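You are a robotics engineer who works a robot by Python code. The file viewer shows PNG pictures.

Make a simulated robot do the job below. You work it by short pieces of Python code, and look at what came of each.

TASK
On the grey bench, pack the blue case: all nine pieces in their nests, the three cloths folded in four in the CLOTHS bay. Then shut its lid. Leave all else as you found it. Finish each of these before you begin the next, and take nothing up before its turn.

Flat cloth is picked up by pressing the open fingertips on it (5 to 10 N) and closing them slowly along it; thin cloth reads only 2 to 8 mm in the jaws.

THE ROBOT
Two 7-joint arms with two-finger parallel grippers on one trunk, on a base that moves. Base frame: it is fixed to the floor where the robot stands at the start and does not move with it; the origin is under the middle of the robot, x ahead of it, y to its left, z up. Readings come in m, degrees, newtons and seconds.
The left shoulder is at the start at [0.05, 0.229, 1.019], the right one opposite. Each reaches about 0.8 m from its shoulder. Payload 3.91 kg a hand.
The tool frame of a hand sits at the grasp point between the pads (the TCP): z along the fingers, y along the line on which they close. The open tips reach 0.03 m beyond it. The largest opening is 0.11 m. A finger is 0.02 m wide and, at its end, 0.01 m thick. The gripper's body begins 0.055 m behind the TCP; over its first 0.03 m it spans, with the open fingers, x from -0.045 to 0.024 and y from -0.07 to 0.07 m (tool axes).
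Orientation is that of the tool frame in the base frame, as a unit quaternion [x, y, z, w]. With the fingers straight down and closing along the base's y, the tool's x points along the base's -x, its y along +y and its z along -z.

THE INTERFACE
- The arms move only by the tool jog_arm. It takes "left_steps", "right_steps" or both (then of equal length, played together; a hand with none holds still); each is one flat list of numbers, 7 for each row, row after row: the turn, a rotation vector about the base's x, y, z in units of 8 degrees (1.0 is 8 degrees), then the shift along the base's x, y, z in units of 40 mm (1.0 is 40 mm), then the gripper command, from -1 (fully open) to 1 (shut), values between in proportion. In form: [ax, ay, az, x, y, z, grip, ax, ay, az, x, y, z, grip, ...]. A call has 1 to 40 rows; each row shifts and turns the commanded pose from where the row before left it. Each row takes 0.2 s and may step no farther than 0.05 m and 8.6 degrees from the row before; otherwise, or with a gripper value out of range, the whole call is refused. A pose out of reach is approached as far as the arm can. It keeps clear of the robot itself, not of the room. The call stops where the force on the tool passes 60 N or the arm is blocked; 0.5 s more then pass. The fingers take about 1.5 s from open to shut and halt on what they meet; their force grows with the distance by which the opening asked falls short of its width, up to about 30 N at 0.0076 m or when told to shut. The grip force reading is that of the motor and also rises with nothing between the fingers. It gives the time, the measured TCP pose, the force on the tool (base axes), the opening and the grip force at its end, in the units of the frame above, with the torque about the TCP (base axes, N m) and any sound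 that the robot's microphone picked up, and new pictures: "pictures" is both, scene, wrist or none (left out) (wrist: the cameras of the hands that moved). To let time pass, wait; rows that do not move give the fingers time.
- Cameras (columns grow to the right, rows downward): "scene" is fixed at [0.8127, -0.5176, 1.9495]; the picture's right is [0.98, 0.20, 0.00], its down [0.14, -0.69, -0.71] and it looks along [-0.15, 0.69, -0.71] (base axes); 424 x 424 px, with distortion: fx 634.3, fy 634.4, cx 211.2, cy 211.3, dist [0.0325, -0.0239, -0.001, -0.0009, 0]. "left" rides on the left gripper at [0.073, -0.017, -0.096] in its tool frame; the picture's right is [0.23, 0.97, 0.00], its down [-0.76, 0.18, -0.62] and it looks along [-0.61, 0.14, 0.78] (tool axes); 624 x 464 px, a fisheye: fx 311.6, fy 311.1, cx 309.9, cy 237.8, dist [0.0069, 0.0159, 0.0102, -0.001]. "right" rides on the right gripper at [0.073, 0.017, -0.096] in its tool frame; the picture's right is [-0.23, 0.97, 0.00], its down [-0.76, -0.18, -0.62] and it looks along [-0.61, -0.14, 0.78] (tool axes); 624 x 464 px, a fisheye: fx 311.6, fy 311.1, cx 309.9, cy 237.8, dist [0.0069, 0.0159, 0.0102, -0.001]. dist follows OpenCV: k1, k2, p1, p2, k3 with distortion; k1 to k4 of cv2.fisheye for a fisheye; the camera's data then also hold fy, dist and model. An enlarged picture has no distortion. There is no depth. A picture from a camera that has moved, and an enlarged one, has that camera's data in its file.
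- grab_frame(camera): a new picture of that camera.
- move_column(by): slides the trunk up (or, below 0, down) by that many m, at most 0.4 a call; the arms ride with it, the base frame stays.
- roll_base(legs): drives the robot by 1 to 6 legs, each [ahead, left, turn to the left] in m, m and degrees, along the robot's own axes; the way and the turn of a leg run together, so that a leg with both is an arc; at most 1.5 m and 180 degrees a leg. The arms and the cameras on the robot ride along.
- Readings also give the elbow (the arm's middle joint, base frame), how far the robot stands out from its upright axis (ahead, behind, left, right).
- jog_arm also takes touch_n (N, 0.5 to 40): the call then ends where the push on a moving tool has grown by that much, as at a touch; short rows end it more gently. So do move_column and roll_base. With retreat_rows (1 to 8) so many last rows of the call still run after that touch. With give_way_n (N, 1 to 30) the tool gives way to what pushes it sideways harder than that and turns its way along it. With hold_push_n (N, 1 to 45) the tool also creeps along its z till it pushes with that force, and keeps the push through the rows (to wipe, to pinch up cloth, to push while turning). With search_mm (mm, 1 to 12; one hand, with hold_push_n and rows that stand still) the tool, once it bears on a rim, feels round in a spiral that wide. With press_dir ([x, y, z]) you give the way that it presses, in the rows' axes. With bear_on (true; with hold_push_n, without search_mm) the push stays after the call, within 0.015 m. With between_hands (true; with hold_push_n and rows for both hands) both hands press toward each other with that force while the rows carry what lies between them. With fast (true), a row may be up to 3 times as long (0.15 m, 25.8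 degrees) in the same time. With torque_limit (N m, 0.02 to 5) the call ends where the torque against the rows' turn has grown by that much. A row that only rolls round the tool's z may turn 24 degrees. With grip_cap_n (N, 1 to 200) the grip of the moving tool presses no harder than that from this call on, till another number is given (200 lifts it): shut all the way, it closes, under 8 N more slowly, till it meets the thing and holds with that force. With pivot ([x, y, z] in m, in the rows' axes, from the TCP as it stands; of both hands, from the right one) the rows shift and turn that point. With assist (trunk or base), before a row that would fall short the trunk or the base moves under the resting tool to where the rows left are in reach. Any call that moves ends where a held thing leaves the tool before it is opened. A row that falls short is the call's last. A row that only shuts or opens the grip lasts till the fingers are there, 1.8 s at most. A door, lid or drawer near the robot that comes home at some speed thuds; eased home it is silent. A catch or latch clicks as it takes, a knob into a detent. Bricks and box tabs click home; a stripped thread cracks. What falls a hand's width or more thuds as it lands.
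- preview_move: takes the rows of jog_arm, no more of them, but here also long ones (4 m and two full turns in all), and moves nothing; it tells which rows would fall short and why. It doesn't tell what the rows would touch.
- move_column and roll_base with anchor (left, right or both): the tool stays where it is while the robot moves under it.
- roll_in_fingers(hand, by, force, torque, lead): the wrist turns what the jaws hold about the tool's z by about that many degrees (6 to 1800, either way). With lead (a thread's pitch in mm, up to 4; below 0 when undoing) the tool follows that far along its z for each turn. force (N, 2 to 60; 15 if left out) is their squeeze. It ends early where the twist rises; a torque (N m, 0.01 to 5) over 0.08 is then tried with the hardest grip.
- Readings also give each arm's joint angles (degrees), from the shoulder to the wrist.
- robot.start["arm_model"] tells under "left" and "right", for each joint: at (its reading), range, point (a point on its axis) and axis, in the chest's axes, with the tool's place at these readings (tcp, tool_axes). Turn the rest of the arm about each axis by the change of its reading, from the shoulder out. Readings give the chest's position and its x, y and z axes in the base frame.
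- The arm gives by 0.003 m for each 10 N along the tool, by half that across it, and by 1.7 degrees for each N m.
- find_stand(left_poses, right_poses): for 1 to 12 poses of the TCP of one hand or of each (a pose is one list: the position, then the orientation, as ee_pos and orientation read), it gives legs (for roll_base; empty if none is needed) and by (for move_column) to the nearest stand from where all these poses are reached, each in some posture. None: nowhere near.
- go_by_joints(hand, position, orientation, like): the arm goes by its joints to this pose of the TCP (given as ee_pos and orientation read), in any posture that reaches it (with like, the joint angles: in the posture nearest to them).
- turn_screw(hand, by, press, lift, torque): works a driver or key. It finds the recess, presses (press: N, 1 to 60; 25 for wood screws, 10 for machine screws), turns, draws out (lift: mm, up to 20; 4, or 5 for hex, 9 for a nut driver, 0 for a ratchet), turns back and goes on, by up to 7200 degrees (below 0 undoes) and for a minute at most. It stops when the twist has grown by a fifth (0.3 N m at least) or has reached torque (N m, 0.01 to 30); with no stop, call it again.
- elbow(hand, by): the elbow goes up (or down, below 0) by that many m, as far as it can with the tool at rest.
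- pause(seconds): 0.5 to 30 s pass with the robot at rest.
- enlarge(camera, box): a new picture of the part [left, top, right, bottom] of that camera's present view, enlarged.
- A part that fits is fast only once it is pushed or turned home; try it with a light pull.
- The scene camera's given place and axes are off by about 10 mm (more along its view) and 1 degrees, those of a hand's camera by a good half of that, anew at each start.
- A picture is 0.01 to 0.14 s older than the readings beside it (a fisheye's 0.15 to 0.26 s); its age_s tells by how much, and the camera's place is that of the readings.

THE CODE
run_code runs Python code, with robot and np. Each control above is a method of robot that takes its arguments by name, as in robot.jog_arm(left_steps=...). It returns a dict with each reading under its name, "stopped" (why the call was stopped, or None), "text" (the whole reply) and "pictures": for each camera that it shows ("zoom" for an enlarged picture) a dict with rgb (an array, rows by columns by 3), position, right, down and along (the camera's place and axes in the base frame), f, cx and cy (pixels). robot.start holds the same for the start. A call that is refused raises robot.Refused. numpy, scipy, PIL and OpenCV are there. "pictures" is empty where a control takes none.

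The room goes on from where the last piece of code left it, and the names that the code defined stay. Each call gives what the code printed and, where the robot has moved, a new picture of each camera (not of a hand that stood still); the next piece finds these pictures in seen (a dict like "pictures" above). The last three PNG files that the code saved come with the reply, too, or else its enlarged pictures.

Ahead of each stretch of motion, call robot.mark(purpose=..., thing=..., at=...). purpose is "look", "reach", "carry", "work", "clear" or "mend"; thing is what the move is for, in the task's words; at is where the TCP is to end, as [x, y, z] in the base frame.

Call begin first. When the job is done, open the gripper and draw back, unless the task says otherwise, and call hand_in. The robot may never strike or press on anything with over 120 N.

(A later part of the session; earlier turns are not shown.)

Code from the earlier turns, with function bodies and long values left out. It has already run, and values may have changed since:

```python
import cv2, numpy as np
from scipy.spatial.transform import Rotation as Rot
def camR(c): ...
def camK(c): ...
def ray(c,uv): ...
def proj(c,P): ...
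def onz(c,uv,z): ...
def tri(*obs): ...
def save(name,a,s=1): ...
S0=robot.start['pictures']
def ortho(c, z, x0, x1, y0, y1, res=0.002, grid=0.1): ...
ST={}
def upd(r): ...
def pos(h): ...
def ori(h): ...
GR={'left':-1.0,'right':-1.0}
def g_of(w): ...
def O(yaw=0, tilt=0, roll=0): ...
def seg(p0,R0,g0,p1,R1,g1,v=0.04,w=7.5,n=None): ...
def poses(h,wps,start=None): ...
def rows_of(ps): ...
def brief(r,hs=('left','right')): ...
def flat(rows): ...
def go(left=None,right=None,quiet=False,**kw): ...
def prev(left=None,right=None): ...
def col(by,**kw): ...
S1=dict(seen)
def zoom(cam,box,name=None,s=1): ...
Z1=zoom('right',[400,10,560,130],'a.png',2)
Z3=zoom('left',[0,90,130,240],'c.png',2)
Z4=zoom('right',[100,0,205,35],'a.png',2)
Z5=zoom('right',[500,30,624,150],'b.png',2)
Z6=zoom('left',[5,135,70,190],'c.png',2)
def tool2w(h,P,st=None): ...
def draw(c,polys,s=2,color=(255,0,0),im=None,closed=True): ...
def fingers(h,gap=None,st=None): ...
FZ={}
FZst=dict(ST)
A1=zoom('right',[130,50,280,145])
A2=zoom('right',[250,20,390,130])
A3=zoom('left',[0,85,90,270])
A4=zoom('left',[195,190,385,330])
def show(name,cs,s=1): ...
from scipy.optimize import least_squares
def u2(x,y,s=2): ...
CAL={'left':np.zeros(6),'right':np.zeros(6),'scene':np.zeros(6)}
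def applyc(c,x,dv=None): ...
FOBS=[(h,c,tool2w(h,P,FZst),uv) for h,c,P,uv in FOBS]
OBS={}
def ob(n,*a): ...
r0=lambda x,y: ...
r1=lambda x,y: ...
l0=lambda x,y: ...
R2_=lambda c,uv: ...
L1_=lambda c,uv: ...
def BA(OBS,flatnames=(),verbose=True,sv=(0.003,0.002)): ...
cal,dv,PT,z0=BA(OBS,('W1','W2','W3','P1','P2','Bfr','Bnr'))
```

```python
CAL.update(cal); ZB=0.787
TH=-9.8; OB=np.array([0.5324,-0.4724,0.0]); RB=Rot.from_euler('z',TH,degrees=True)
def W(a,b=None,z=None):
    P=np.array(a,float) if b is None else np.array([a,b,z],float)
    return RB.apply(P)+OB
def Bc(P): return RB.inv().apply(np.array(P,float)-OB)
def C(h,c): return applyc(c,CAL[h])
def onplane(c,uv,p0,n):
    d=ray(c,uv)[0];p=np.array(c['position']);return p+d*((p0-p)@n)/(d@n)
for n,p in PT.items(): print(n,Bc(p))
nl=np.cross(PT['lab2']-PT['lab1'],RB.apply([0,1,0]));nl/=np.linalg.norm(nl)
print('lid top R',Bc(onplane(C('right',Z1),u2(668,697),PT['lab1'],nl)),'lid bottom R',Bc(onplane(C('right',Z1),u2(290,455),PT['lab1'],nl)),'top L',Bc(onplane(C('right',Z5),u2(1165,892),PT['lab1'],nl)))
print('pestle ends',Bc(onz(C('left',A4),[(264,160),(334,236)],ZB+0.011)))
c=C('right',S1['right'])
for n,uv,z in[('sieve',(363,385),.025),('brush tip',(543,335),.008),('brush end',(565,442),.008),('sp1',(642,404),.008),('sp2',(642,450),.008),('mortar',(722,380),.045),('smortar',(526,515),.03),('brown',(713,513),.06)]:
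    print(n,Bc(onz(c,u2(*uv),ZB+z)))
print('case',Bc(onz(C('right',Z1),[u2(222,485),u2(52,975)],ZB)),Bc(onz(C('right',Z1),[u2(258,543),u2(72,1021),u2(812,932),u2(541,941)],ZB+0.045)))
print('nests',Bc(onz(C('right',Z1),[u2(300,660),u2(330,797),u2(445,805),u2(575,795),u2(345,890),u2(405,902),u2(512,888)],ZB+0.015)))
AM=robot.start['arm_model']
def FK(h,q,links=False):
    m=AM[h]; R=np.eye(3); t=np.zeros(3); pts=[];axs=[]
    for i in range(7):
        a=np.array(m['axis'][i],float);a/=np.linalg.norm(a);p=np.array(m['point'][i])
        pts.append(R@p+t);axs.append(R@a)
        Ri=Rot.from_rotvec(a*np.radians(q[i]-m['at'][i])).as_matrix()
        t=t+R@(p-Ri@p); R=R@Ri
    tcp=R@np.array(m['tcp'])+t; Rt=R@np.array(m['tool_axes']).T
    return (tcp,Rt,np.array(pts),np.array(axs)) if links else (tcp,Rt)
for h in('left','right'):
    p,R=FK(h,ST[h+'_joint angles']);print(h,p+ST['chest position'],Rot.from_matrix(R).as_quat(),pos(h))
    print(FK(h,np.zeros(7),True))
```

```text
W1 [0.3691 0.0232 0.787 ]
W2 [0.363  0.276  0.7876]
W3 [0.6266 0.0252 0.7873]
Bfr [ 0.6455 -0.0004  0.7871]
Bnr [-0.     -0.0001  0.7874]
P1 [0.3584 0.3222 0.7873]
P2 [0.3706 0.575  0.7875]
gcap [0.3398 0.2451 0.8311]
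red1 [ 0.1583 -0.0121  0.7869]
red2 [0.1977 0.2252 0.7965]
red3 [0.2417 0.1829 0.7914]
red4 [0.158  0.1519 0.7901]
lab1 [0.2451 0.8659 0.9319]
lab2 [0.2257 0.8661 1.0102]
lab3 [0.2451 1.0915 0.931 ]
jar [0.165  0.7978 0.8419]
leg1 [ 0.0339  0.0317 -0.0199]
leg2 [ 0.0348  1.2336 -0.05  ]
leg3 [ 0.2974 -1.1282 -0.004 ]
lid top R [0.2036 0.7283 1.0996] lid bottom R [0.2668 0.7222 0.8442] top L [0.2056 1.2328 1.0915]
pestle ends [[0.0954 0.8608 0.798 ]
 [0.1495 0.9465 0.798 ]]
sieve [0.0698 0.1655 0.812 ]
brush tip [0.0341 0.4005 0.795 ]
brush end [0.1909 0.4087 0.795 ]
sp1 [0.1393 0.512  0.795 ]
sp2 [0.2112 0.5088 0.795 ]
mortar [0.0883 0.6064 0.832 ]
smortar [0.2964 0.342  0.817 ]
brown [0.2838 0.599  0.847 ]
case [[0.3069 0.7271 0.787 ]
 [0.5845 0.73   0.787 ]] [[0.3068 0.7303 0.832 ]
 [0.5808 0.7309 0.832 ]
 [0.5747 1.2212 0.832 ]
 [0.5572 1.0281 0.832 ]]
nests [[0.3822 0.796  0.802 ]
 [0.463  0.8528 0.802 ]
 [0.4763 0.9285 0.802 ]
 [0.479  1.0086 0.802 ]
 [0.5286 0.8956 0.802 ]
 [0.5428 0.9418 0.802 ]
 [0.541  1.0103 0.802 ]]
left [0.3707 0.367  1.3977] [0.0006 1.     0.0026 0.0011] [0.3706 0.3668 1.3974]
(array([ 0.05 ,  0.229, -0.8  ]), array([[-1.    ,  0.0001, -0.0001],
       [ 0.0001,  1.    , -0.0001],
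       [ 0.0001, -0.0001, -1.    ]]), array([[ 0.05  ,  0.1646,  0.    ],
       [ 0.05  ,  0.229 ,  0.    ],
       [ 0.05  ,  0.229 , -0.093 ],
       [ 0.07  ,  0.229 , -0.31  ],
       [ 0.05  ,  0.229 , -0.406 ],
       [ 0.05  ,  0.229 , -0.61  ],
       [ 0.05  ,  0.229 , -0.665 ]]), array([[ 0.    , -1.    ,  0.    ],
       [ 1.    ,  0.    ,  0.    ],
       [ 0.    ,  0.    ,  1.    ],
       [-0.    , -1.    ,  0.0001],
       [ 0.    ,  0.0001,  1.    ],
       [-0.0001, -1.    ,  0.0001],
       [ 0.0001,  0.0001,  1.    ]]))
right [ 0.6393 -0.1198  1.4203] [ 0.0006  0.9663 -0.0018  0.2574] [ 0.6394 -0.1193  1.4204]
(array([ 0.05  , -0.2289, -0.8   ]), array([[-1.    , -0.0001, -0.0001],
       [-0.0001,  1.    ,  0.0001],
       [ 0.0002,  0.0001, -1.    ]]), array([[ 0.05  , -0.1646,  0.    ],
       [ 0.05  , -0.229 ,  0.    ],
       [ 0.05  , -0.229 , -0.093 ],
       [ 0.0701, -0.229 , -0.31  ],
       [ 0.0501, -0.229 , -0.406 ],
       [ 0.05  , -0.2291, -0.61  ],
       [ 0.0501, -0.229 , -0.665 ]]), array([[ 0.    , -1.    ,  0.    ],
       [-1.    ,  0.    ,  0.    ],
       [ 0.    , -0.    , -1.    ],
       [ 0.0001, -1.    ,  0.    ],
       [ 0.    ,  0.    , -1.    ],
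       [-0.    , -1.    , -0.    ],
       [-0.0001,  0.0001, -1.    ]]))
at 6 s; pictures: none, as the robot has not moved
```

```python
LIM=np.array(AM['left']['range'],float)
def Rx(a):c,s=np.cos(a),np.sin(a);return np.array([[1,0,0],[0,c,-s],[0,s,c]])
def Ry(a):c,s=np.cos(a),np.sin(a);return np.array([[c,0,s],[0,1,0],[-s,0,c]])
def Rz(a):c,s=np.cos(a),np.sin(a);return np.array([[c,-s,0],[s,c,0],[0,0,1]])
RT0=np.diag([-1.,1,-1])
def IKall(h,p,R,nps=72):
    # p,R in chest axes; returns list of (q, elbow)
    sg=1 if h=='left' else -1
    sh=np.array([0.05,0.229*sg,0]); w=p-0.19*R[:,2]; d=w-sh; D=np.linalg.norm(d)
    e0=np.array([0.02,0,-0.31]); f0=np.array([-0.02,0,-0.30])
    qs=np.radians(np.linspace(8,144,400)); Ds=[np.linalg.norm(e0+Ry(-q)@f0) for q in qs[::21]]
    Ds=np.sqrt((0.02+(-0.02*np.cos(qs)+0.30*np.sin(qs)))**2+(-0.31+(-0.02*np.sin(qs)-0.30*np.cos(qs)))**2)
    if D>Ds.max() or D<Ds.min(): return []
    q4=np.interp(-D,-Ds,qs); w0=e0+Ry(-q4)@f0
    R0=Rot.align_vectors([d/D],[w0/np.linalg.norm(w0)])[0].as_matrix()
    out=[]
    for ps in np.linspace(0,2*np.pi,nps,endpoint=False):
        Rs=Rot.from_rotvec(d/D*ps).as_matrix()@R0
        a,b,c=Rot.from_matrix(Rs).as_euler('YXZ')
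        Rw=(Rs@Ry(-q4)).T@R@RT0.T
        u,v,t=Rot.from_matrix(Rw).as_euler('ZYZ')
        for (a1,b1,c1) in((a,b,c),(a+np.pi,np.pi-b,c+np.pi)):
            for(u1,v1,t1) in((u,v,t),(u+np.pi,-v,t+np.pi)):
                q=np.degrees([-a1,b1*sg,c1*sg,q4,u1*sg,-v1,t1*sg]); q=(q+180)%360-180
                if np.all(q>=LIM[:,0]) and np.all(q<=LIM[:,1]): out.append((q,sh+Rs@e0))
    return out
def margin(q):
    m=np.minimum(q-LIM[:,0],LIM[:,1]-q); m[3]=min(q[3]-8,144-q[3]); return m.min()
def stand_now(): 
    x,y,hd=ST['robot x, y, heading']; return np.array([x,y,ST['chest position'][2]]),hd
def stand_b(a,b,hd,z): return W(a,b,z),hd+TH
def tochest(p,R,st):
    Rb=Rz(np.radians(st[1])); return Rb.T@(np.array(p)-st[0]),Rb.T@R.as_matrix()
def OBn(yaw=0,tilt=0,roll=0): return O(yaw+TH,tilt,roll)
import warnings; warnings.filterwarnings('ignore')
def best(h,p,R,st=None,natural=True,top=1,like=None):
    st=st or stand_now(); pc,Rc=tochest(p,R,st); s=IKall(h,pc,Rc)
    if natural: s=[x for x in s if x[0][0]<125 and x[0][1]<100 and abs(x[0][2])<125]
    if not s: return None
    s.sort(key=(lambda x:-margin(x[0])) if like is None else (lambda x:np.abs(x[0]-like).sum()))
    Rb=Rz(np.radians(st[1]))
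    return [(round(margin(q)),q.round(0),Bc(Rb@e+st[0]).round(2)) for q,e in s[:top]]
for h in('left','right'):
    pc,Rc=tochest(pos(h),ori(h),stand_now()); s=IKall(h,pc,Rc,360); q=np.array(ST[h+'_joint angles'])
    print(h,min(s,key=lambda x:np.abs(x[0]-q).sum())[0],q)
st1=stand_b(-0.32,0.82,0,1.258)
print('jar',best('right',W(0.165,0.798,0.83),OBn(0,20),st1,top=3))
print('pestle',best('left',W(0.122,0.903,0.825),OBn(58),st1,top=3),best('left',W(0.122,0.903,0.825),OBn(-122),st1,top=3))
for hd in(180,150,135,120,100):
  f=np.array([np.cos(np.radians(hd)),np.sin(np.radians(hd))]);l=np.array([-f[1],f[0]])
  c=np.array([0.85,0.6]); st=stand_b(c[0],c[1],hd,1.08)
  print('heading',hd,'Lsh',c+0.05*f+0.229*l)
  for n,p,ys in[('sieve',(0.07,0.165,0.82),(180,210,240)),('brush',(0.11,0.404,0.82),(180,)),('mortar',(0.088,0.606,0.83),(180,150)),('n_mortar',(0.37,0.795,0.83),(180,150,120)),('n_3',(0.37,1.0,0.83),(180,150,120)),('n_brush',(0.535,0.82,0.83),(90,270)),('n_sq',(0.54,1.01,0.83),(90,180))]:
    print('  ',n,[(y,t,(best('left',W(*p),OBn(y,t),st) or [[None]])[0][0]) for y in ys for t in(0,20)])
```

```text
left [  -8.5286  134.2293   33.0154   85.1286  134.194  -108.633    19.4605] [  -8.7  134.5   32.5   84.4  134.2 -108.5   18.6]
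right [ 130.8568    1.4612 -121.7804   28.3653  -57.286    85.6827 -157.5375] [ 130.4    0.6 -122.    26.7  -57.    86.1 -158.1]
jar [(38, array([ 57.,  15., -91.,  80.,  39., -70.,  76.]), array([-0.01,  0.53,  1.09])), (37, array([ 54.,  14., -87.,  80.,  36., -72.,  73.]), array([-0.02,  0.53,  1.08])), (37, array([ 60.,  14., -96.,  80.,  42., -68.,  79.]), array([-0.01,  0.53,  1.1 ]))]
pestle [(45, array([ 63.,  23., -98.,  83.,  67., -70., 124.]), array([-0.01,  1.15,  1.12])), (45, array([  63.,   23.,  -98.,   83., -113.,   70.,  -56.]), array([-0.01,  1.15,  1.12])), (44, array([  67.,   22., -103.,   83.,   70.,  -67.,  125.]), array([-0.  ,  1.15,  1.14]))] [(45, array([ 63.,  23., -98.,  83.,  67., -70., -56.]), array([-0.01,  1.15,  1.12])), (45, array([  63.,   23.,  -98.,   83., -113.,   70.,  124.]), array([-0.01,  1.15,  1.12])), (44, array([  67.,   22., -103.,   83.,   70.,  -67.,  -55.]), array([-0.  ,  1.15,  1.14]))]
heading 180 Lsh [0.8   0.371]
   sieve [(180, 0, None), (180, 20, None), (210, 0, None), (210, 20, None), (240, 0, None), (240, 20, None)]
   brush [(180, 0, None), (180, 20, None)]
   mortar [(180, 0, None), (180, 20, None), (150, 0, None), (150, 20, None)]
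   n_mortar [(180, 0, None), (180, 20, 0), (150, 0, None), (150, 20, 7), (120, 0, None), (120, 20, 11)]
   n_3 [(180, 0, None), (180, 20, None), (150, 0, None), (150, 20, None), (120, 0, None), (120, 20, None)]
   n_brush [(90, 0, None), (90, 20, 11), (270, 0, None), (270, 20, None)]
   n_sq [(90, 0, None), (90, 20, None), (180, 0, None), (180, 20, None)]
heading 150 Lsh [0.6922 0.4267]
   sieve [(180, 0, None), (180, 20, None), (210, 0, None), (210, 20, None), (240, 0, None), (240, 20, None)]
   brush [(180, 0, 32), (180, 20, 51)]
   mortar [(180, 0, None), (180, 20, 40), (150, 0, None), (150, 20, 41)]
   n_mortar [(180, 0, 39), (180, 20, 36), (150, 0, 39), (150, 20, 43), (120, 0, 39), (120, 20, 46)]
   n_3 [(180, 0, None), (180, 20, None), (150, 0, None), (150, 20, None), (120, 0, None), (120, 20, 8)]
   n_brush [(90, 0, 33), (90, 20, 31), (270, 0, 33), (270, 20, 21)]
   n_sq [(90, 0, None), (90, 20, 10), (180, 0, None), (180, 20, None)]
heading 135 Lsh [0.6527 0.4734]
   sieve [(180, 0, None), (180, 20, 11), (210, 0, None), (210, 20, 22), (240, 0, None), (240, 20, 5)]
   brush [(180, 0, 39), (180, 20, 55)]
   mortar [(180, 0, 34), (180, 20, 48), (150, 0, 34), (150, 20, 53)]
   n_mortar [(180, 0, 38), (180, 20, 35), (150, 0, 38), (150, 20, 32), (120, 0, 38), (120, 20, 31)]
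   n_3 [(180, 0, 21), (180, 20, 24), (150, 0, 21), (150, 20, 32), (120, 0, 21), (120, 20, 38)]
   n_brush [(90, 0, 31), (90, 20, 18), (270, 0, 31), (270, 20, 31)]
   n_sq [(90, 0, 19), (90, 20, 32), (180, 0, 19), (180, 20, 14)]
heading 120 Lsh [0.6267 0.5288]
   sieve [(180, 0, None), (180, 20, None), (210, 0, None), (210, 20, 15), (240, 0, None), (240, 20, None)]
   brush [(180, 0, 40), (180, 20, 44)]
   mortar [(180, 0, 39), (180, 20, 52), (150, 0, 39), (150, 20, 53)]
   n_mortar [(180, 0, 32), (180, 20, 23), (150, 0, 32), (150, 20, 19), (120, 0, 32), (120, 20, 19)]
   n_3 [(180, 0, 38), (180, 20, 35), (150, 0, 38), (150, 20, 41), (120, 0, 38), (120, 20, 48)]
   n_brush [(90, 0, 18), (90, 20, 6), (270, 0, 18), (270, 20, 31)]
   n_sq [(90, 0, 40), (90, 20, 46), (180, 0, 40), (180, 20, 32)]
heading 100 Lsh [0.6158 0.6095]
   sieve [(180, 0, None), (180, 20, None), (210, 0, None), (210, 20, None), (240, 0, None), (240, 20, None)]
   brush [(180, 0, 46), (180, 20, 52)]
   mortar [(180, 0, 42), (180, 20, 45), (150, 0, 42), (150, 20, 43)]
   n_mortar [(180, 0, 18), (180, 20, 9), (150, 0, 18), (150, 20, 6), (120, 0, 18), (120, 20, 7)]
   n_3 [(180, 0, 38), (180, 20, 31), (150, 0, 38), (150, 20, 38), (120, 0, 38), (120, 20, 39)]
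   n_brush [(90, 0, 1), (90, 20, None), (270, 0, 1), (270, 20, 14)]
   n_sq [(90, 0, 38), (90, 20, 27), (180, 0, 38), (180, 20, 28)]
at 6 s; pictures: none, as the robot has not moved
```

```python
def rel(p,yaw=0,tilt=0,roll=0):
    s,hd=stand_now(); return Rz(np.radians(hd))@np.array([p[0],p[1],0])+np.array([s[0],s[1],p[2]]),O(hd+yaw,tilt,roll)
def gj(h,p,R,like=None):
    kw={} if like is None else {'like':[float(x) for x in like]}
    r=upd(robot.go_by_joints(hand=h,position=[float(x) for x in p],orientation=[float(x) for x in R.as_quat()],**kw)); brief(r,(h,)); return r
def leg(frm,to):
    dth=(to[2]-frm[2]); t=np.radians(dth)
    d=Rz(-np.radians(frm[2]))[:2,:2]@(np.array(to[:2])-np.array(frm[:2]))
    if abs(t)>1e-4:
        M=np.array([[np.sin(t),-(1-np.cos(t))],[1-np.cos(t),np.sin(t)]])/t; d=np.linalg.solve(M,d)
    return [float(d[0]),float(d[1]),float(dth)]
def base_b():
    x,y,hd=ST['robot x, y, heading']; P=Bc([x,y,0]); return np.array([P[0],P[1],hd-TH])
def drive(wps,**kw):
    cur=base_b(); legs=[]
    for w in wps:
        w=np.array(w,float); w[2]=cur[2]+((w[2]-cur[2]+180)%360-180)
        legs.append(leg(cur,w)); cur=w
    print('legs',np.round(legs,3).tolist())
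    r=upd(robot.roll_base(legs=legs,**kw)); brief(r,()); print('base(bench)',base_b(),r['stands out'],r['chest position']); return r
pr,Rr=rel((0.40,-0.08,0.99),0,18); pl,Rl=rel((0.36,0.22,1.02),25,0)
br=best('right',pr,Rr,top=2);bl=best('left',pl,Rl,top=2);print(br,bl)
robot.mark(purpose='reach',thing='quartz sand jar',at=[float(x) for x in pr])
gj('right',pr,Rr,[50,15,-85,90,40,-65,75])
robot.mark(purpose='reach',thing='large pestle',at=[float(x) for x in pl])
gj('left',pl,Rl,[45,25,-85,100,65,-65,80])
```

```text
[(24, array([ 103.,   25., -121.,  120.,   67.,  -64.,  102.]), array([-0.22,  0.09,  1.31])), (24, array([ 103.,   25., -121.,  120., -113.,   64.,  -78.]), array([-0.22,  0.09,  1.31]))] [(18, array([ 64.,  58., -70., 126.,  77., -95.,  90.]), array([-0.47,  0.89,  1.19])), (18, array([  64.,   58.,  -70.,  126., -103.,   95.,  -90.]), array([-0.47,  0.89,  1.19]))]
t 10.9 stopped: None
  right p [0.4009, -0.0773, 0.9902] q [0.0, 0.988, 0.002, 0.157] F [-0.2, 0.0, 0.0] T [0.02, -0.02, -0.01] gap 0.11 gf 0.1 
     j [65.2, 31.6, -81.4, 119.9, 51.4, -94.2, 84.0] elb [0.2998, -0.375, 1.1461]
t 14.6 stopped: None
  left p [0.3614, 0.2227, 1.02] q [-0.215, 0.977, -0.002, 0.0] F [-0.1, -0.1, 0.4] T [0.02, -0.01, 0.01] gap 0.11 gf 0.0 
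     j [65.2, 58.8, -71.6, 125.5, 77.9, -94.6, 89.0] elb [0.213, 0.4841, 1.1899]
at 15 s; pictures: scene, right, left
```

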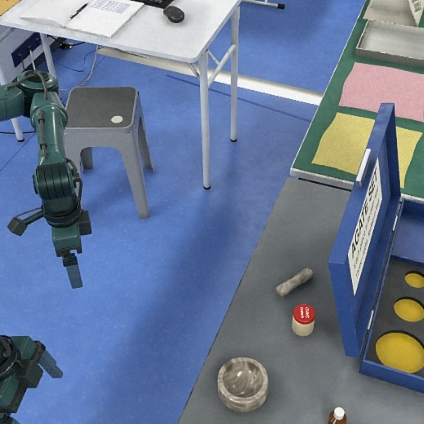

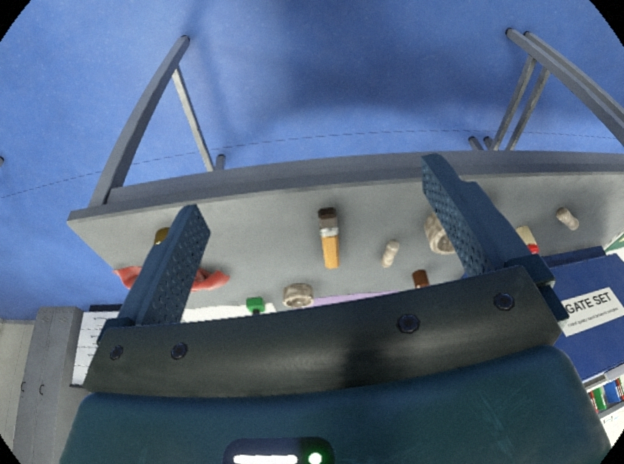

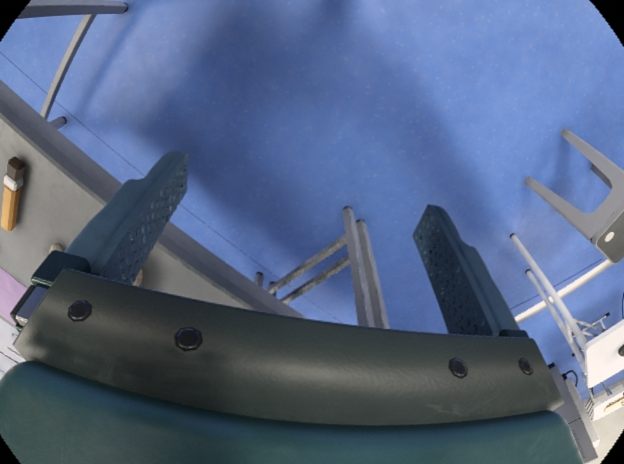

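```python
B1=zoom('right',[305,195,415,285]);B2=zoom('right',[235,255,325,325]);B3=zoom('right',[0,10,240,260]);B4=zoom('right',[510,195,600,270])
show('a.png',[B1,B2]);show('b.png',[B3,B4])
S3={k:robot.grab_frame(camera=k)['pictures'][k] for k in('left','right')}
```

```text
at 15 s; pictures: a.png, b.png
```

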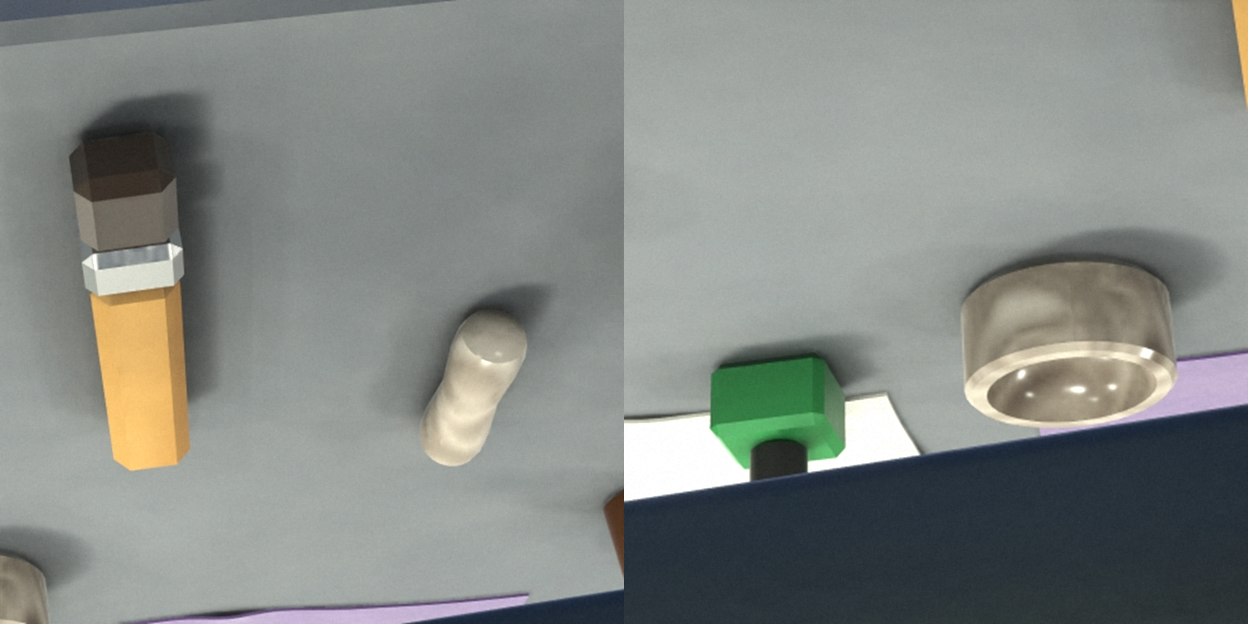

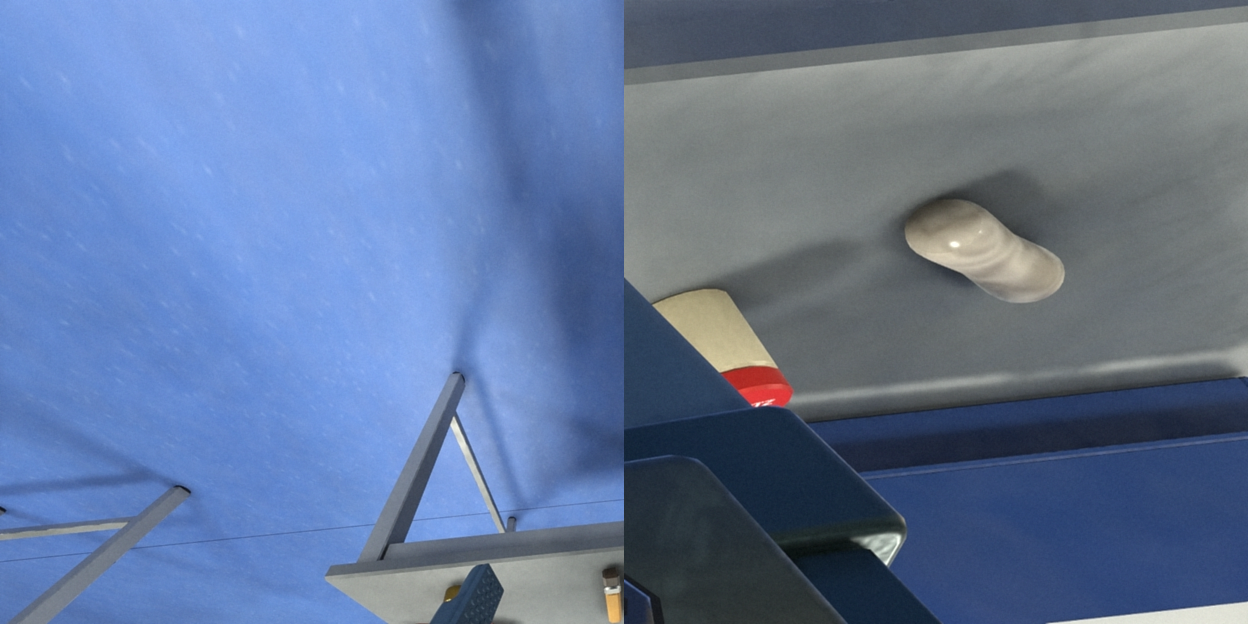

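```python
robot.mark(purpose='reach',thing='quartz sand jar and large pestle',at=[float(x) for x in W(0.08,0.75,0.99)])
r=drive([(-0.32,0.83,0)])
brief(r)
```

```text
legs [[0.322, 0.427, -9.7]]
t 19.0 stopped: None
base(bench) [-0.3168  0.8263 -0.3   ] [0.43, 0.3, 0.55, 0.44] [0.3601, 0.3972, 1.2584]
t 19.0 stopped: None
  left p [0.7553, 0.553, 1.02] q [-0.128, 0.992, -0.002, 0.0] F [-0.4, -0.7, 0.4] T [0.1, -0.05, 0.0] gap 0.11 gf 0.1 
     j [65.1, 58.7, -71.6, 125.4, 77.9, -94.6, 89.0] elb [0.655, 0.836, 1.1901]
  right p [0.7414, 0.2502, 0.9902] q [0.087, 0.984, -0.012, 0.156] F [-0.1, -0.1, 0.0] T [0.01, -0.01, 0.0] gap 0.11 gf 0.2 
     j [65.2, 31.7, -81.4, 119.9, 51.4, -94.2, 83.8] elb [0.5901, -0.025, 1.1461]
at 19 s; pictures: scene, right, left
```

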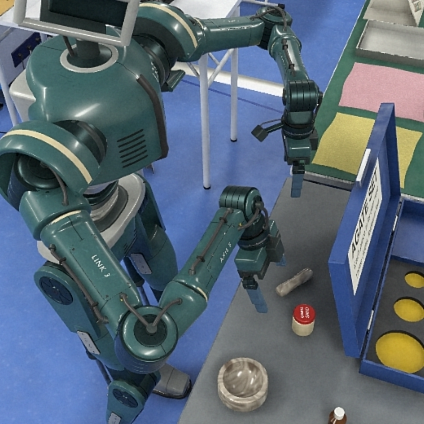

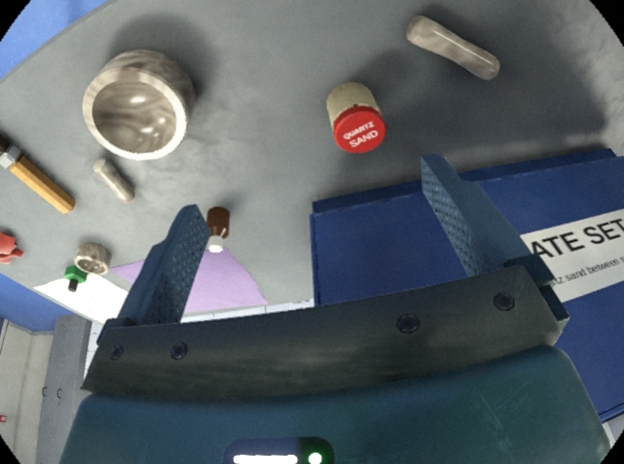

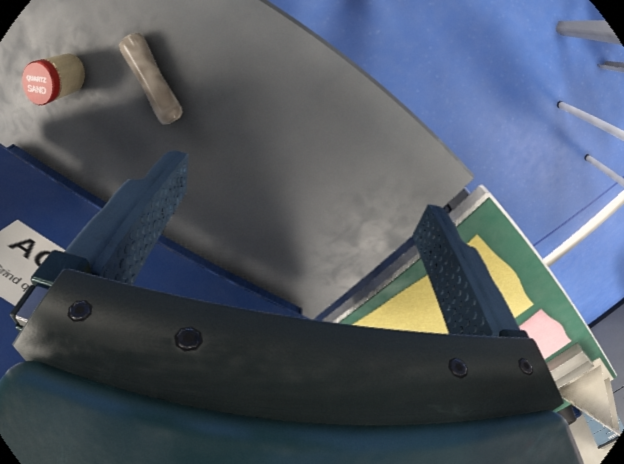

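```python
S4=dict(seen)
C1=zoom('right',[310,75,400,165]);C2=zoom('right',[395,5,510,95]);C3=zoom('left',[10,25,195,135]);C4=zoom('right',[70,40,240,260])
show('a.png',[C1,C2]);show('b.png',[C3,C4])
Cs=zoom('scene',[0,0,300,424])
def circ(c,r,z=None,n=48):
    t=np.linspace(0,2*np.pi,n,endpoint=False); return np.stack([c[0]+r*np.cos(t),c[1]+r*np.sin(t),np.full(n,c[2] if z is None else z)],1)
s,hd=stand_now()
im=draw(Cs,[circ(s,0.15,0.79),circ(s,0.3,0.0),circ(s,0.15,1.1),[[s[0],s[1],0],[s[0],s[1],1.3]]],2)
save('c.png',im)
```

```text
at 19 s; pictures: a.png, b.png, c.png
```

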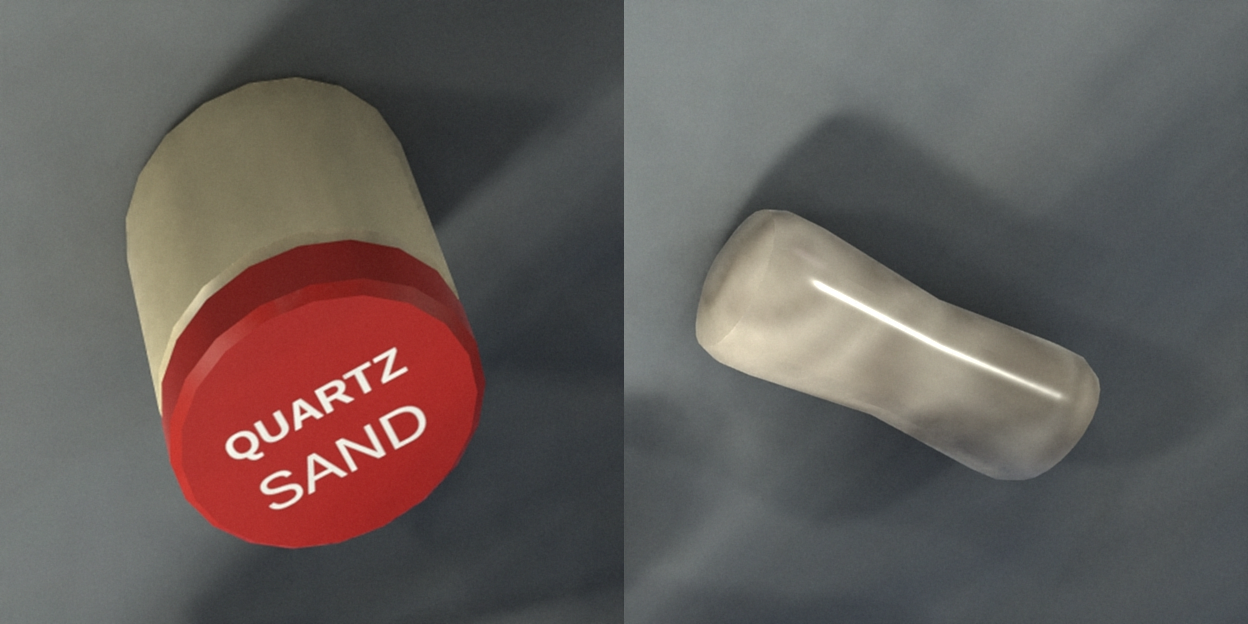

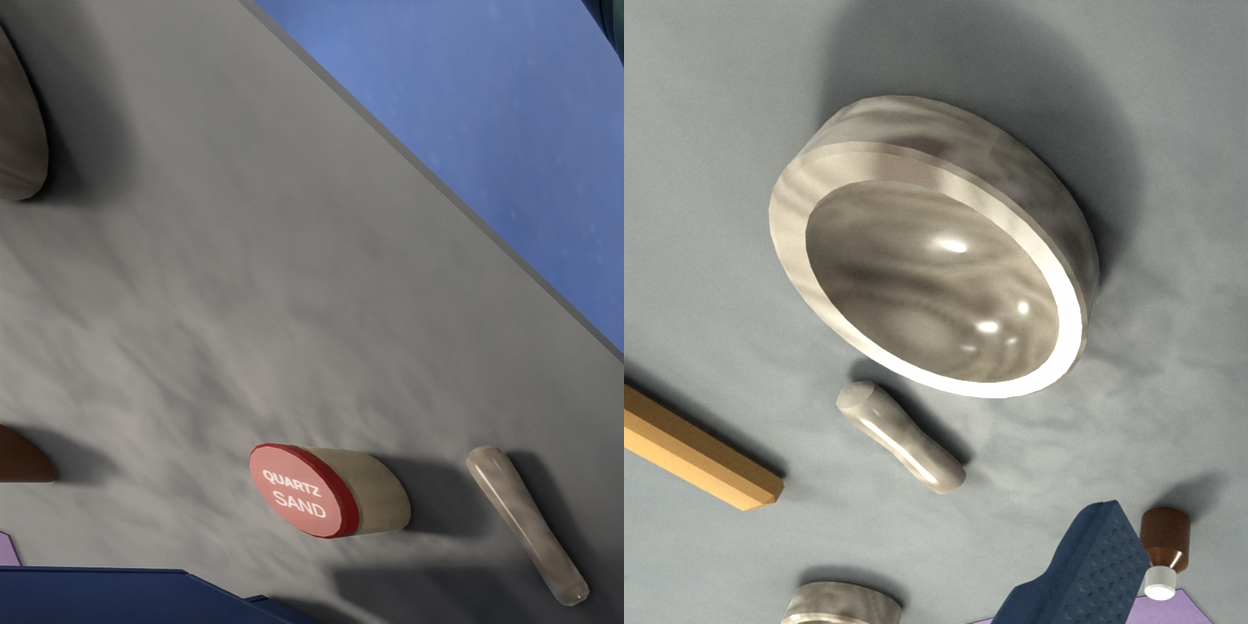

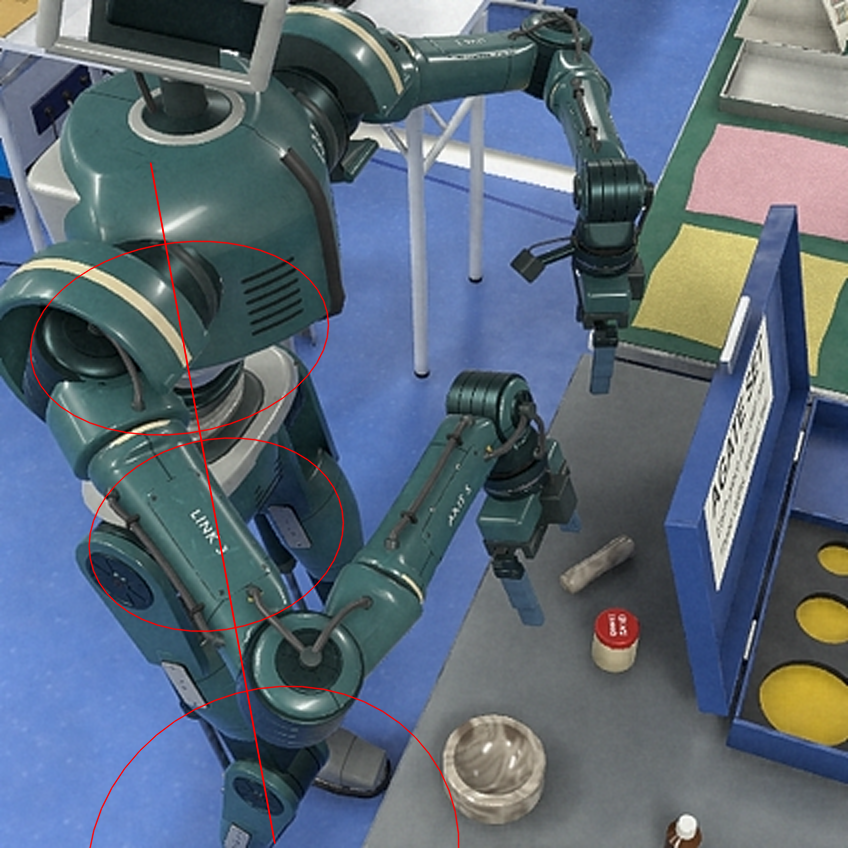

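```python
print('jar top',[(Bc(x) if i==0 else x) for i,x in enumerate(tri((C('right',C1),(331,423)),(C('left',C3),(296,491))))], Bc(PT['jar']))
def fitcirc(c,pts,z):
    P=Bc(onz(c,pts,z))[:,:2]
    A=np.c_[2*P,np.ones(len(P))];s=np.linalg.lstsq(A,(P**2).sum(1),rcond=None)[0]
    r=np.sqrt(s[2]+s[:2]@s[:2]); return s[:2].round(4),round(r,4),(np.linalg.norm(P-s[:2],axis=1)-r).std().round(4)
cr=C('right',C1)
print('jar bottom',fitcirc(cr,[(126,222),(140,170),(168,132),(205,102),(250,82),(297,77),(342,87),(378,108),(398,135)],ZB))
for z in(0.838,0.842,0.846): print(z,fitcirc(cr,[(181,440),(190,392),(215,352),(255,320),(305,300),(360,293),(410,303),(450,325),(475,362),(478,410),(428,495),(340,543),(290,548),(240,535),(200,500)],z))
# pestle ends (centres of the end faces)
e1=tri((C('right',C2),(112,283)),(C('left',C3),(485,456)));e2=tri((C('right',C2),(432,420)),(C('left',C3),(574,595)))
print(Bc(e1[0]),e1[1],Bc(e2[0]),e2[1])
for z in(0.798,0.800):
    print(Bc(onz(C('right',C2),[(100,272),(442,428),(316,300),(256,416),(180,218),(95,361),(448,352),(380,478)],z)))
print('mortar bottom',fitcirc(C('right',C4),[(197,128),(230,102),(275,95),(330,107),(380,135),(430,183),(463,232)],ZB))
for z in(0.825,0.83,0.835): print(z,fitcirc(C('right',C4),[(145,210),(158,168),(200,145),(260,144),(330,167),(400,215),(448,280),(463,330),(445,378),(380,398),(300,385),(215,335),(165,275)],z))
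print('smortar bottom',fitcirc(C('right',B2),[(339,302),(360,282),(400,267),(450,261),(500,265),(530,275),(545,290)],ZB))
for z in(0.812,0.817,0.822): print(z,fitcirc(C('right',B2),[(341,388),(360,364),(400,348),(450,341),(510,344),(545,357),(553,375),(530,404),(480,423),(430,428),(380,423),(350,408)],z))
```

```text
jar top [array([0.164 , 0.7904, 0.8417]), [0.0037, 0.0037]] [0.165  0.7978 0.8419]
jar bottom (array([0.1606, 0.7896]), np.float64(0.0238), np.float64(0.0001))
0.838 (array([0.1631, 0.7904]), np.float64(0.0227), np.float64(0.0003))
0.842 (array([0.1598, 0.79  ]), np.float64(0.0223), np.float64(0.0003))
0.846 (array([0.1565, 0.7895]), np.float64(0.0219), np.float64(0.0003))
[0.0901 0.8559 0.7976] [0.003, 0.003] [0.1385 0.9378 0.7999] [0.0036, 0.0036]
[[0.084  0.8528 0.798 ]
 [0.1381 0.9416 0.798 ]
 [0.1014 0.9018 0.798 ]
 [0.1232 0.894  0.798 ]
 [0.0786 0.8685 0.798 ]
 [0.1011 0.8536 0.798 ]
 [0.1203 0.9363 0.798 ]
 [0.1471 0.93   0.798 ]]
[[0.0832 0.8521 0.8   ]
 [0.1369 0.9402 0.8   ]
 [0.1005 0.9007 0.8   ]
 [0.1221 0.893  0.8   ]
 [0.0779 0.8677 0.8   ]
 [0.1002 0.8529 0.8   ]
 [0.1192 0.935  0.8   ]
 [0.1458 0.9287 0.8   ]]
mortar bottom (array([0.0872, 0.5959]), np.float64(0.0514), np.float64(0.0004))
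0.825 (array([0.088 , 0.5975]), np.float64(0.052), np.float64(0.0006))
0.83 (array([0.0857, 0.6011]), np.float64(0.0509), np.float64(0.0006))
0.835 (array([0.0835, 0.6047]), np.float64(0.0497), np.float64(0.0006))
smortar bottom (array([0.3132, 0.3369]), np.float64(0.0335), np.float64(0.0001))
0.812 (array([0.3174, 0.3367]), np.float64(0.0347), np.float64(0.0009))
0.817 (array([0.305 , 0.3373]), np.float64(0.034), np.float64(0.0009))
0.822 (array([0.2925, 0.338 ]), np.float64(0.0333), np.float64(0.0009))
at 19 s; pictures: none, as the robot has not moved
```

```python
def mark(purpose,thing,at): robot.mark(purpose=purpose,thing=thing,at=[float(x) for x in at])
def grip(h,w=None,**kw):
    g=1.0 if w is None else g_of(w)
    r=upd(robot.jog_arm(**{h+'_steps':[0,0,0,0,0,0,g]},**kw)); GR[h]=g; brief(r,(h,)); return r
Rj=OBn(0,18); pj=W(0.1555,0.790,ZB+0.055)
mark('reach','quartz sand jar',pj)
r=go(right=[dict(p=pj-0.07*Rj.apply([0,0,1]),R=Rj,w=0.078,v=0.03),dict(p=pj,v=0.02)])
c=robot.grab_frame(camera='right')['pictures']['right']
save('a.png',draw(C('right',c),[W(circ([0.161,0.79,ZB],0.0238)),W(circ([0.161,0.79,ZB+0.054],0.0225))],2))
```

```text
t 21.1 stopped: None
  right p [0.8203, 0.2804, 0.8422] q [0.085, 0.984, -0.013, 0.155] F [-0.3, -0.4, 0.0] T [0.06, -0.04, 0.02] gap 0.0781 gf 0.0 
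     j [56.0, 17.8, -88.3, 85.4, 40.5, -73.5, 74.3] elb [0.6018, 0.045, 1.0901]
  | right joints allow a turn about the tool's z of: [140.0, -270.0]
at 21 s; pictures: scene, right, a.png
```

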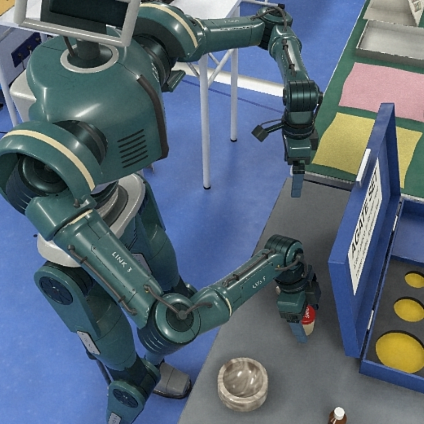

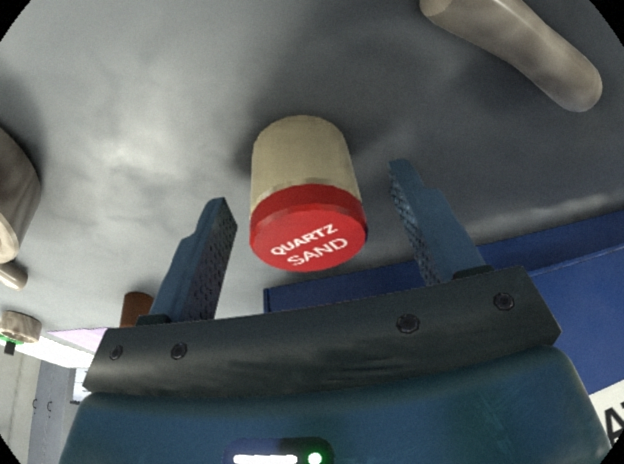

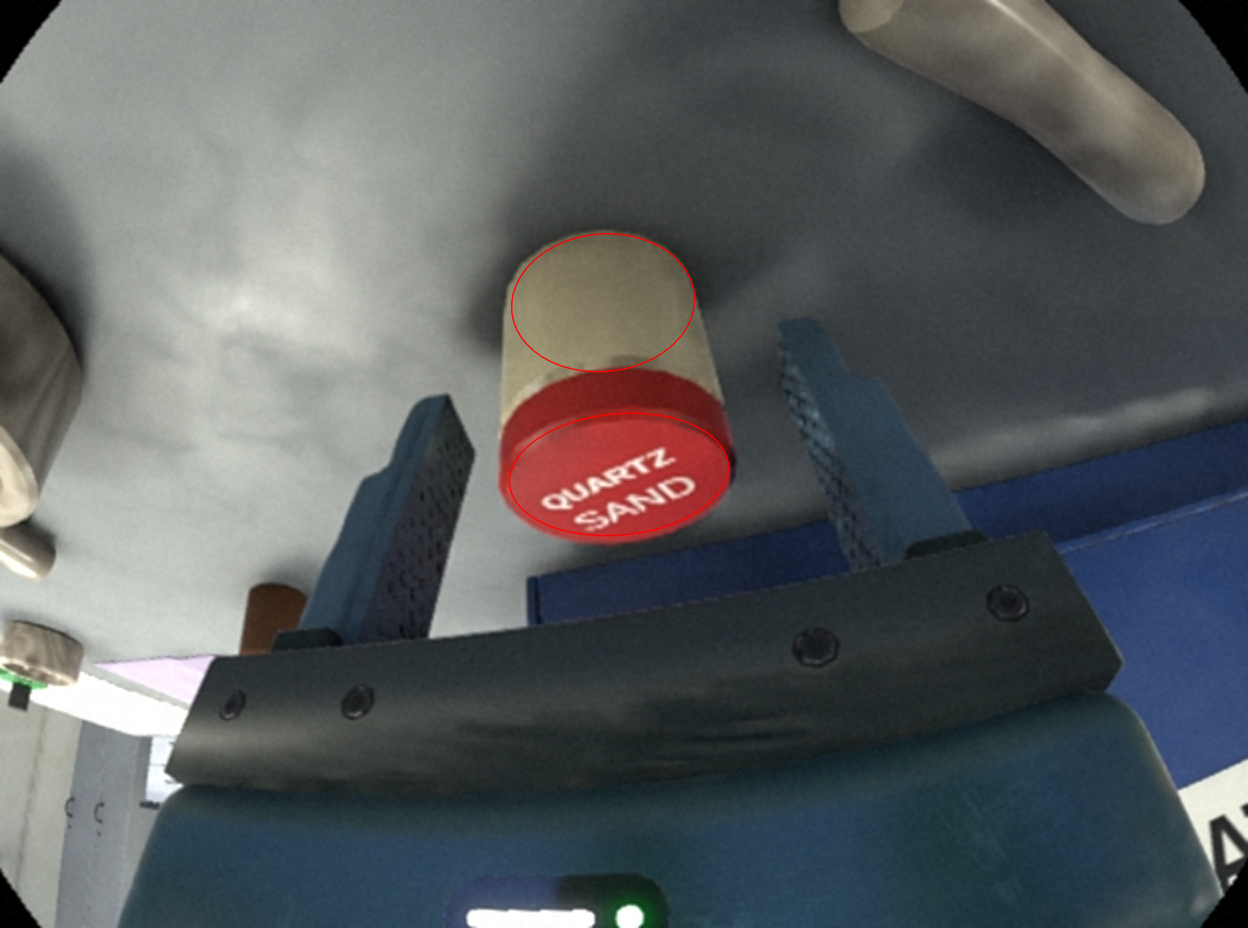

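```python
mark('reach','quartz sand jar',pj)
grip('right',grip_cap_n=15)
HELD={}
def hold(h,name,center,R=None):
    HELD[h]=dict(name=name,off=ori(h).inv().apply(np.array(center)-pos(h)),R=ori(h).inv()*(R if R is not None else RB),gap=ST[h+'_finger_gap'])
    print(HELD[h]['off'])
hold('right','jar',W(0.161,0.790,ZB))
pc,Rc=rel((0.36,-0.16,1.0),0,18)
mark('carry','quartz sand jar',pc)
go(right=[dict(p=pj+np.array([0,0,0.06])-0.015*RB.apply([1,0,0]),v=0.025),dict(p=pc,R=Rc)],
   left=[dict(n=3),dict(p=W(0.095,0.905,0.93),R=OBn(58.7),w=0.06,v=0.03)])
D1=zoom('left',[215,60,385,230]);
ax=np.array([np.cos(np.radians(58.7)),np.sin(np.radians(58.7)),0])
def rod(c,yaw,L,w):
    a=np.array([np.cos(np.radians(yaw)),np.sin(np.radians(yaw)),0]);n=np.array([-a[1],a[0],0]);c=np.array(c)
    return np.array([c+a*L/2+n*w/2,c+a*L/2-n*w/2,c-a*L/2-n*w/2,c-a*L/2+n*w/2])
save('a.png',draw(C('left',D1),[W(rod([0.111,0.897,ZB+0.0135],58.7,0.104,0.027))],1))
```

```text
t 22.8 stopped: None
  right p [0.8203, 0.2805, 0.8421] q [0.085, 0.984, -0.013, 0.155] F [-0.2, -0.1, 0.2] T [0.03, -0.01, 0.02] gap 0.0458 gf 14.8 
     j [56.0, 17.8, -88.3, 85.4, 40.5, -73.5, 74.2] elb [0.6018, 0.045, 1.0901]
  | right joints allow a turn about the tool's z of: [140.0, -270.0]
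[ 0.0117 -0.001   0.0541]
t 25.1 stopped: None
  left p [0.7803, 0.4033, 0.9298] q [-0.413, 0.911, 0.003, -0.001] F [-0.1, -0.3, 0.6] T [0.04, -0.02, 0.0] gap 0.0602 gf 0.1 
     j [59.3, 27.6, -77.8, 101.6, 63.3, -92.7, 129.3] elb [0.714, 0.695, 1.1161]
  right p [0.6872, 0.1751, 1.0004] q [0.086, 0.984, -0.015, 0.158] F [-0.3, -0.2, -1.4] T [0.03, -0.05, 0.02] gap 0.0458 gf 14.4 
     j [63.6, 50.5, -80.0, 134.8, 52.6, -91.5, 81.2] elb [0.5183, -0.094, 1.166]
  | left joints allow a turn about the tool's z of: [310.0, -60.0]
  | right joints allow a turn about the tool's z of: [110.0, -280.0]
at 25 s; pictures: scene, right, left, a.png
```

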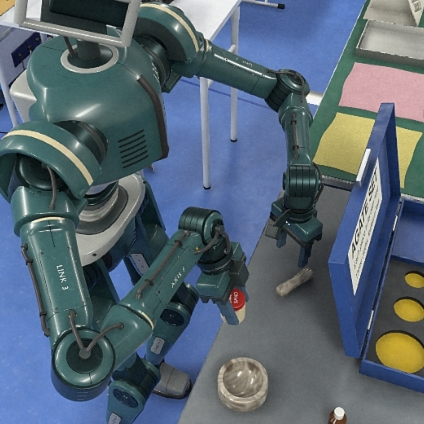

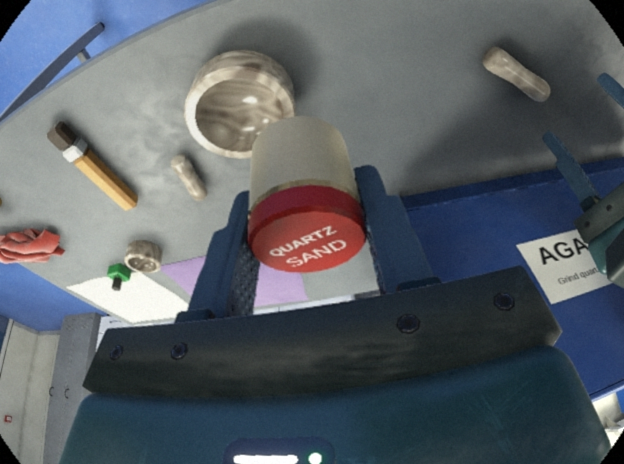

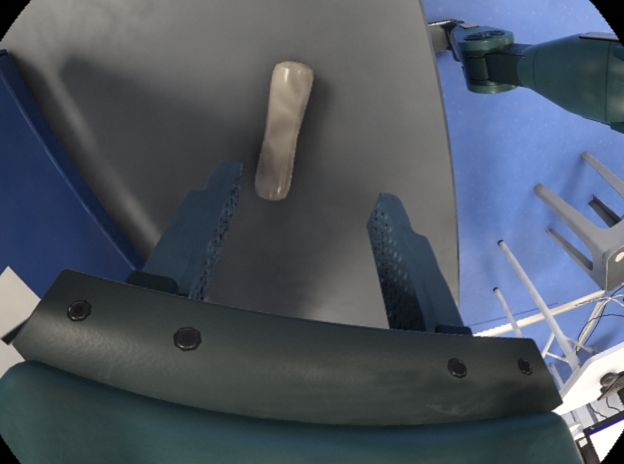

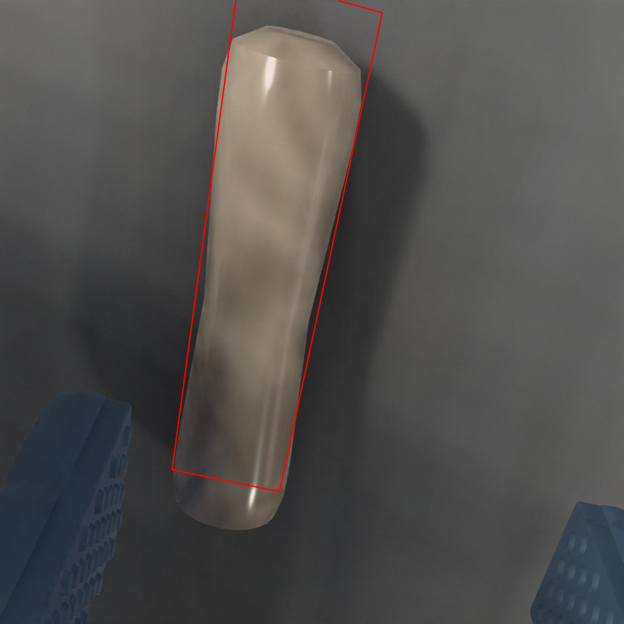

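```python
E=Bc(onz(C('left',D1),[(298,33),(228,512),(204,298),(308,320)],ZB+0.0135));print(E,np.linalg.norm(E[1]-E[0]),np.degrees(np.arctan2(*(E[1]-E[0])[[1,0]])))
cp=(E[2]+E[3])/2; print(cp,(E[0]+E[1])/2)
pp=W(cp[0],cp[1],ZB+0.038)
mark('reach','large pestle',pp)
r=go(left=[dict(p=pp+np.array([0,0,0.04]),R=OBn(58.7),w=0.05,v=0.03),dict(p=pp,v=0.02)])
D2=zoom('left',[215,100,395,280])
save('a.png',draw(C('left',D2),[W(rod(cp,58.7,0.104,0.027))],1))
```

```text
[[0.0885 0.8578 0.8005]
 [0.141  0.95   0.8005]
 [0.1252 0.8982 0.8005]
 [0.1051 0.91   0.8005]] 0.10609555288117711 60.35463991815345
[0.1151 0.9041 0.8005] [0.1147 0.9039 0.8005]
t 26.5 stopped: None
  left p [0.7995, 0.3979, 0.8335] q [-0.413, 0.911, 0.001, 0.002] F [-4.4, 3.9, 20.7] T [0.38, 0.08, 0.07] gap 0.0509 gf 1.2 
     j [52.9, 22.9, -82.3, 85.7, 56.3, -80.6, 122.2] elb [0.6999, 0.674, 1.0841]
  | left joints allow a turn about the tool's z of: [300.0, -90.0]
at 26 s; pictures: scene, left, a.png
```

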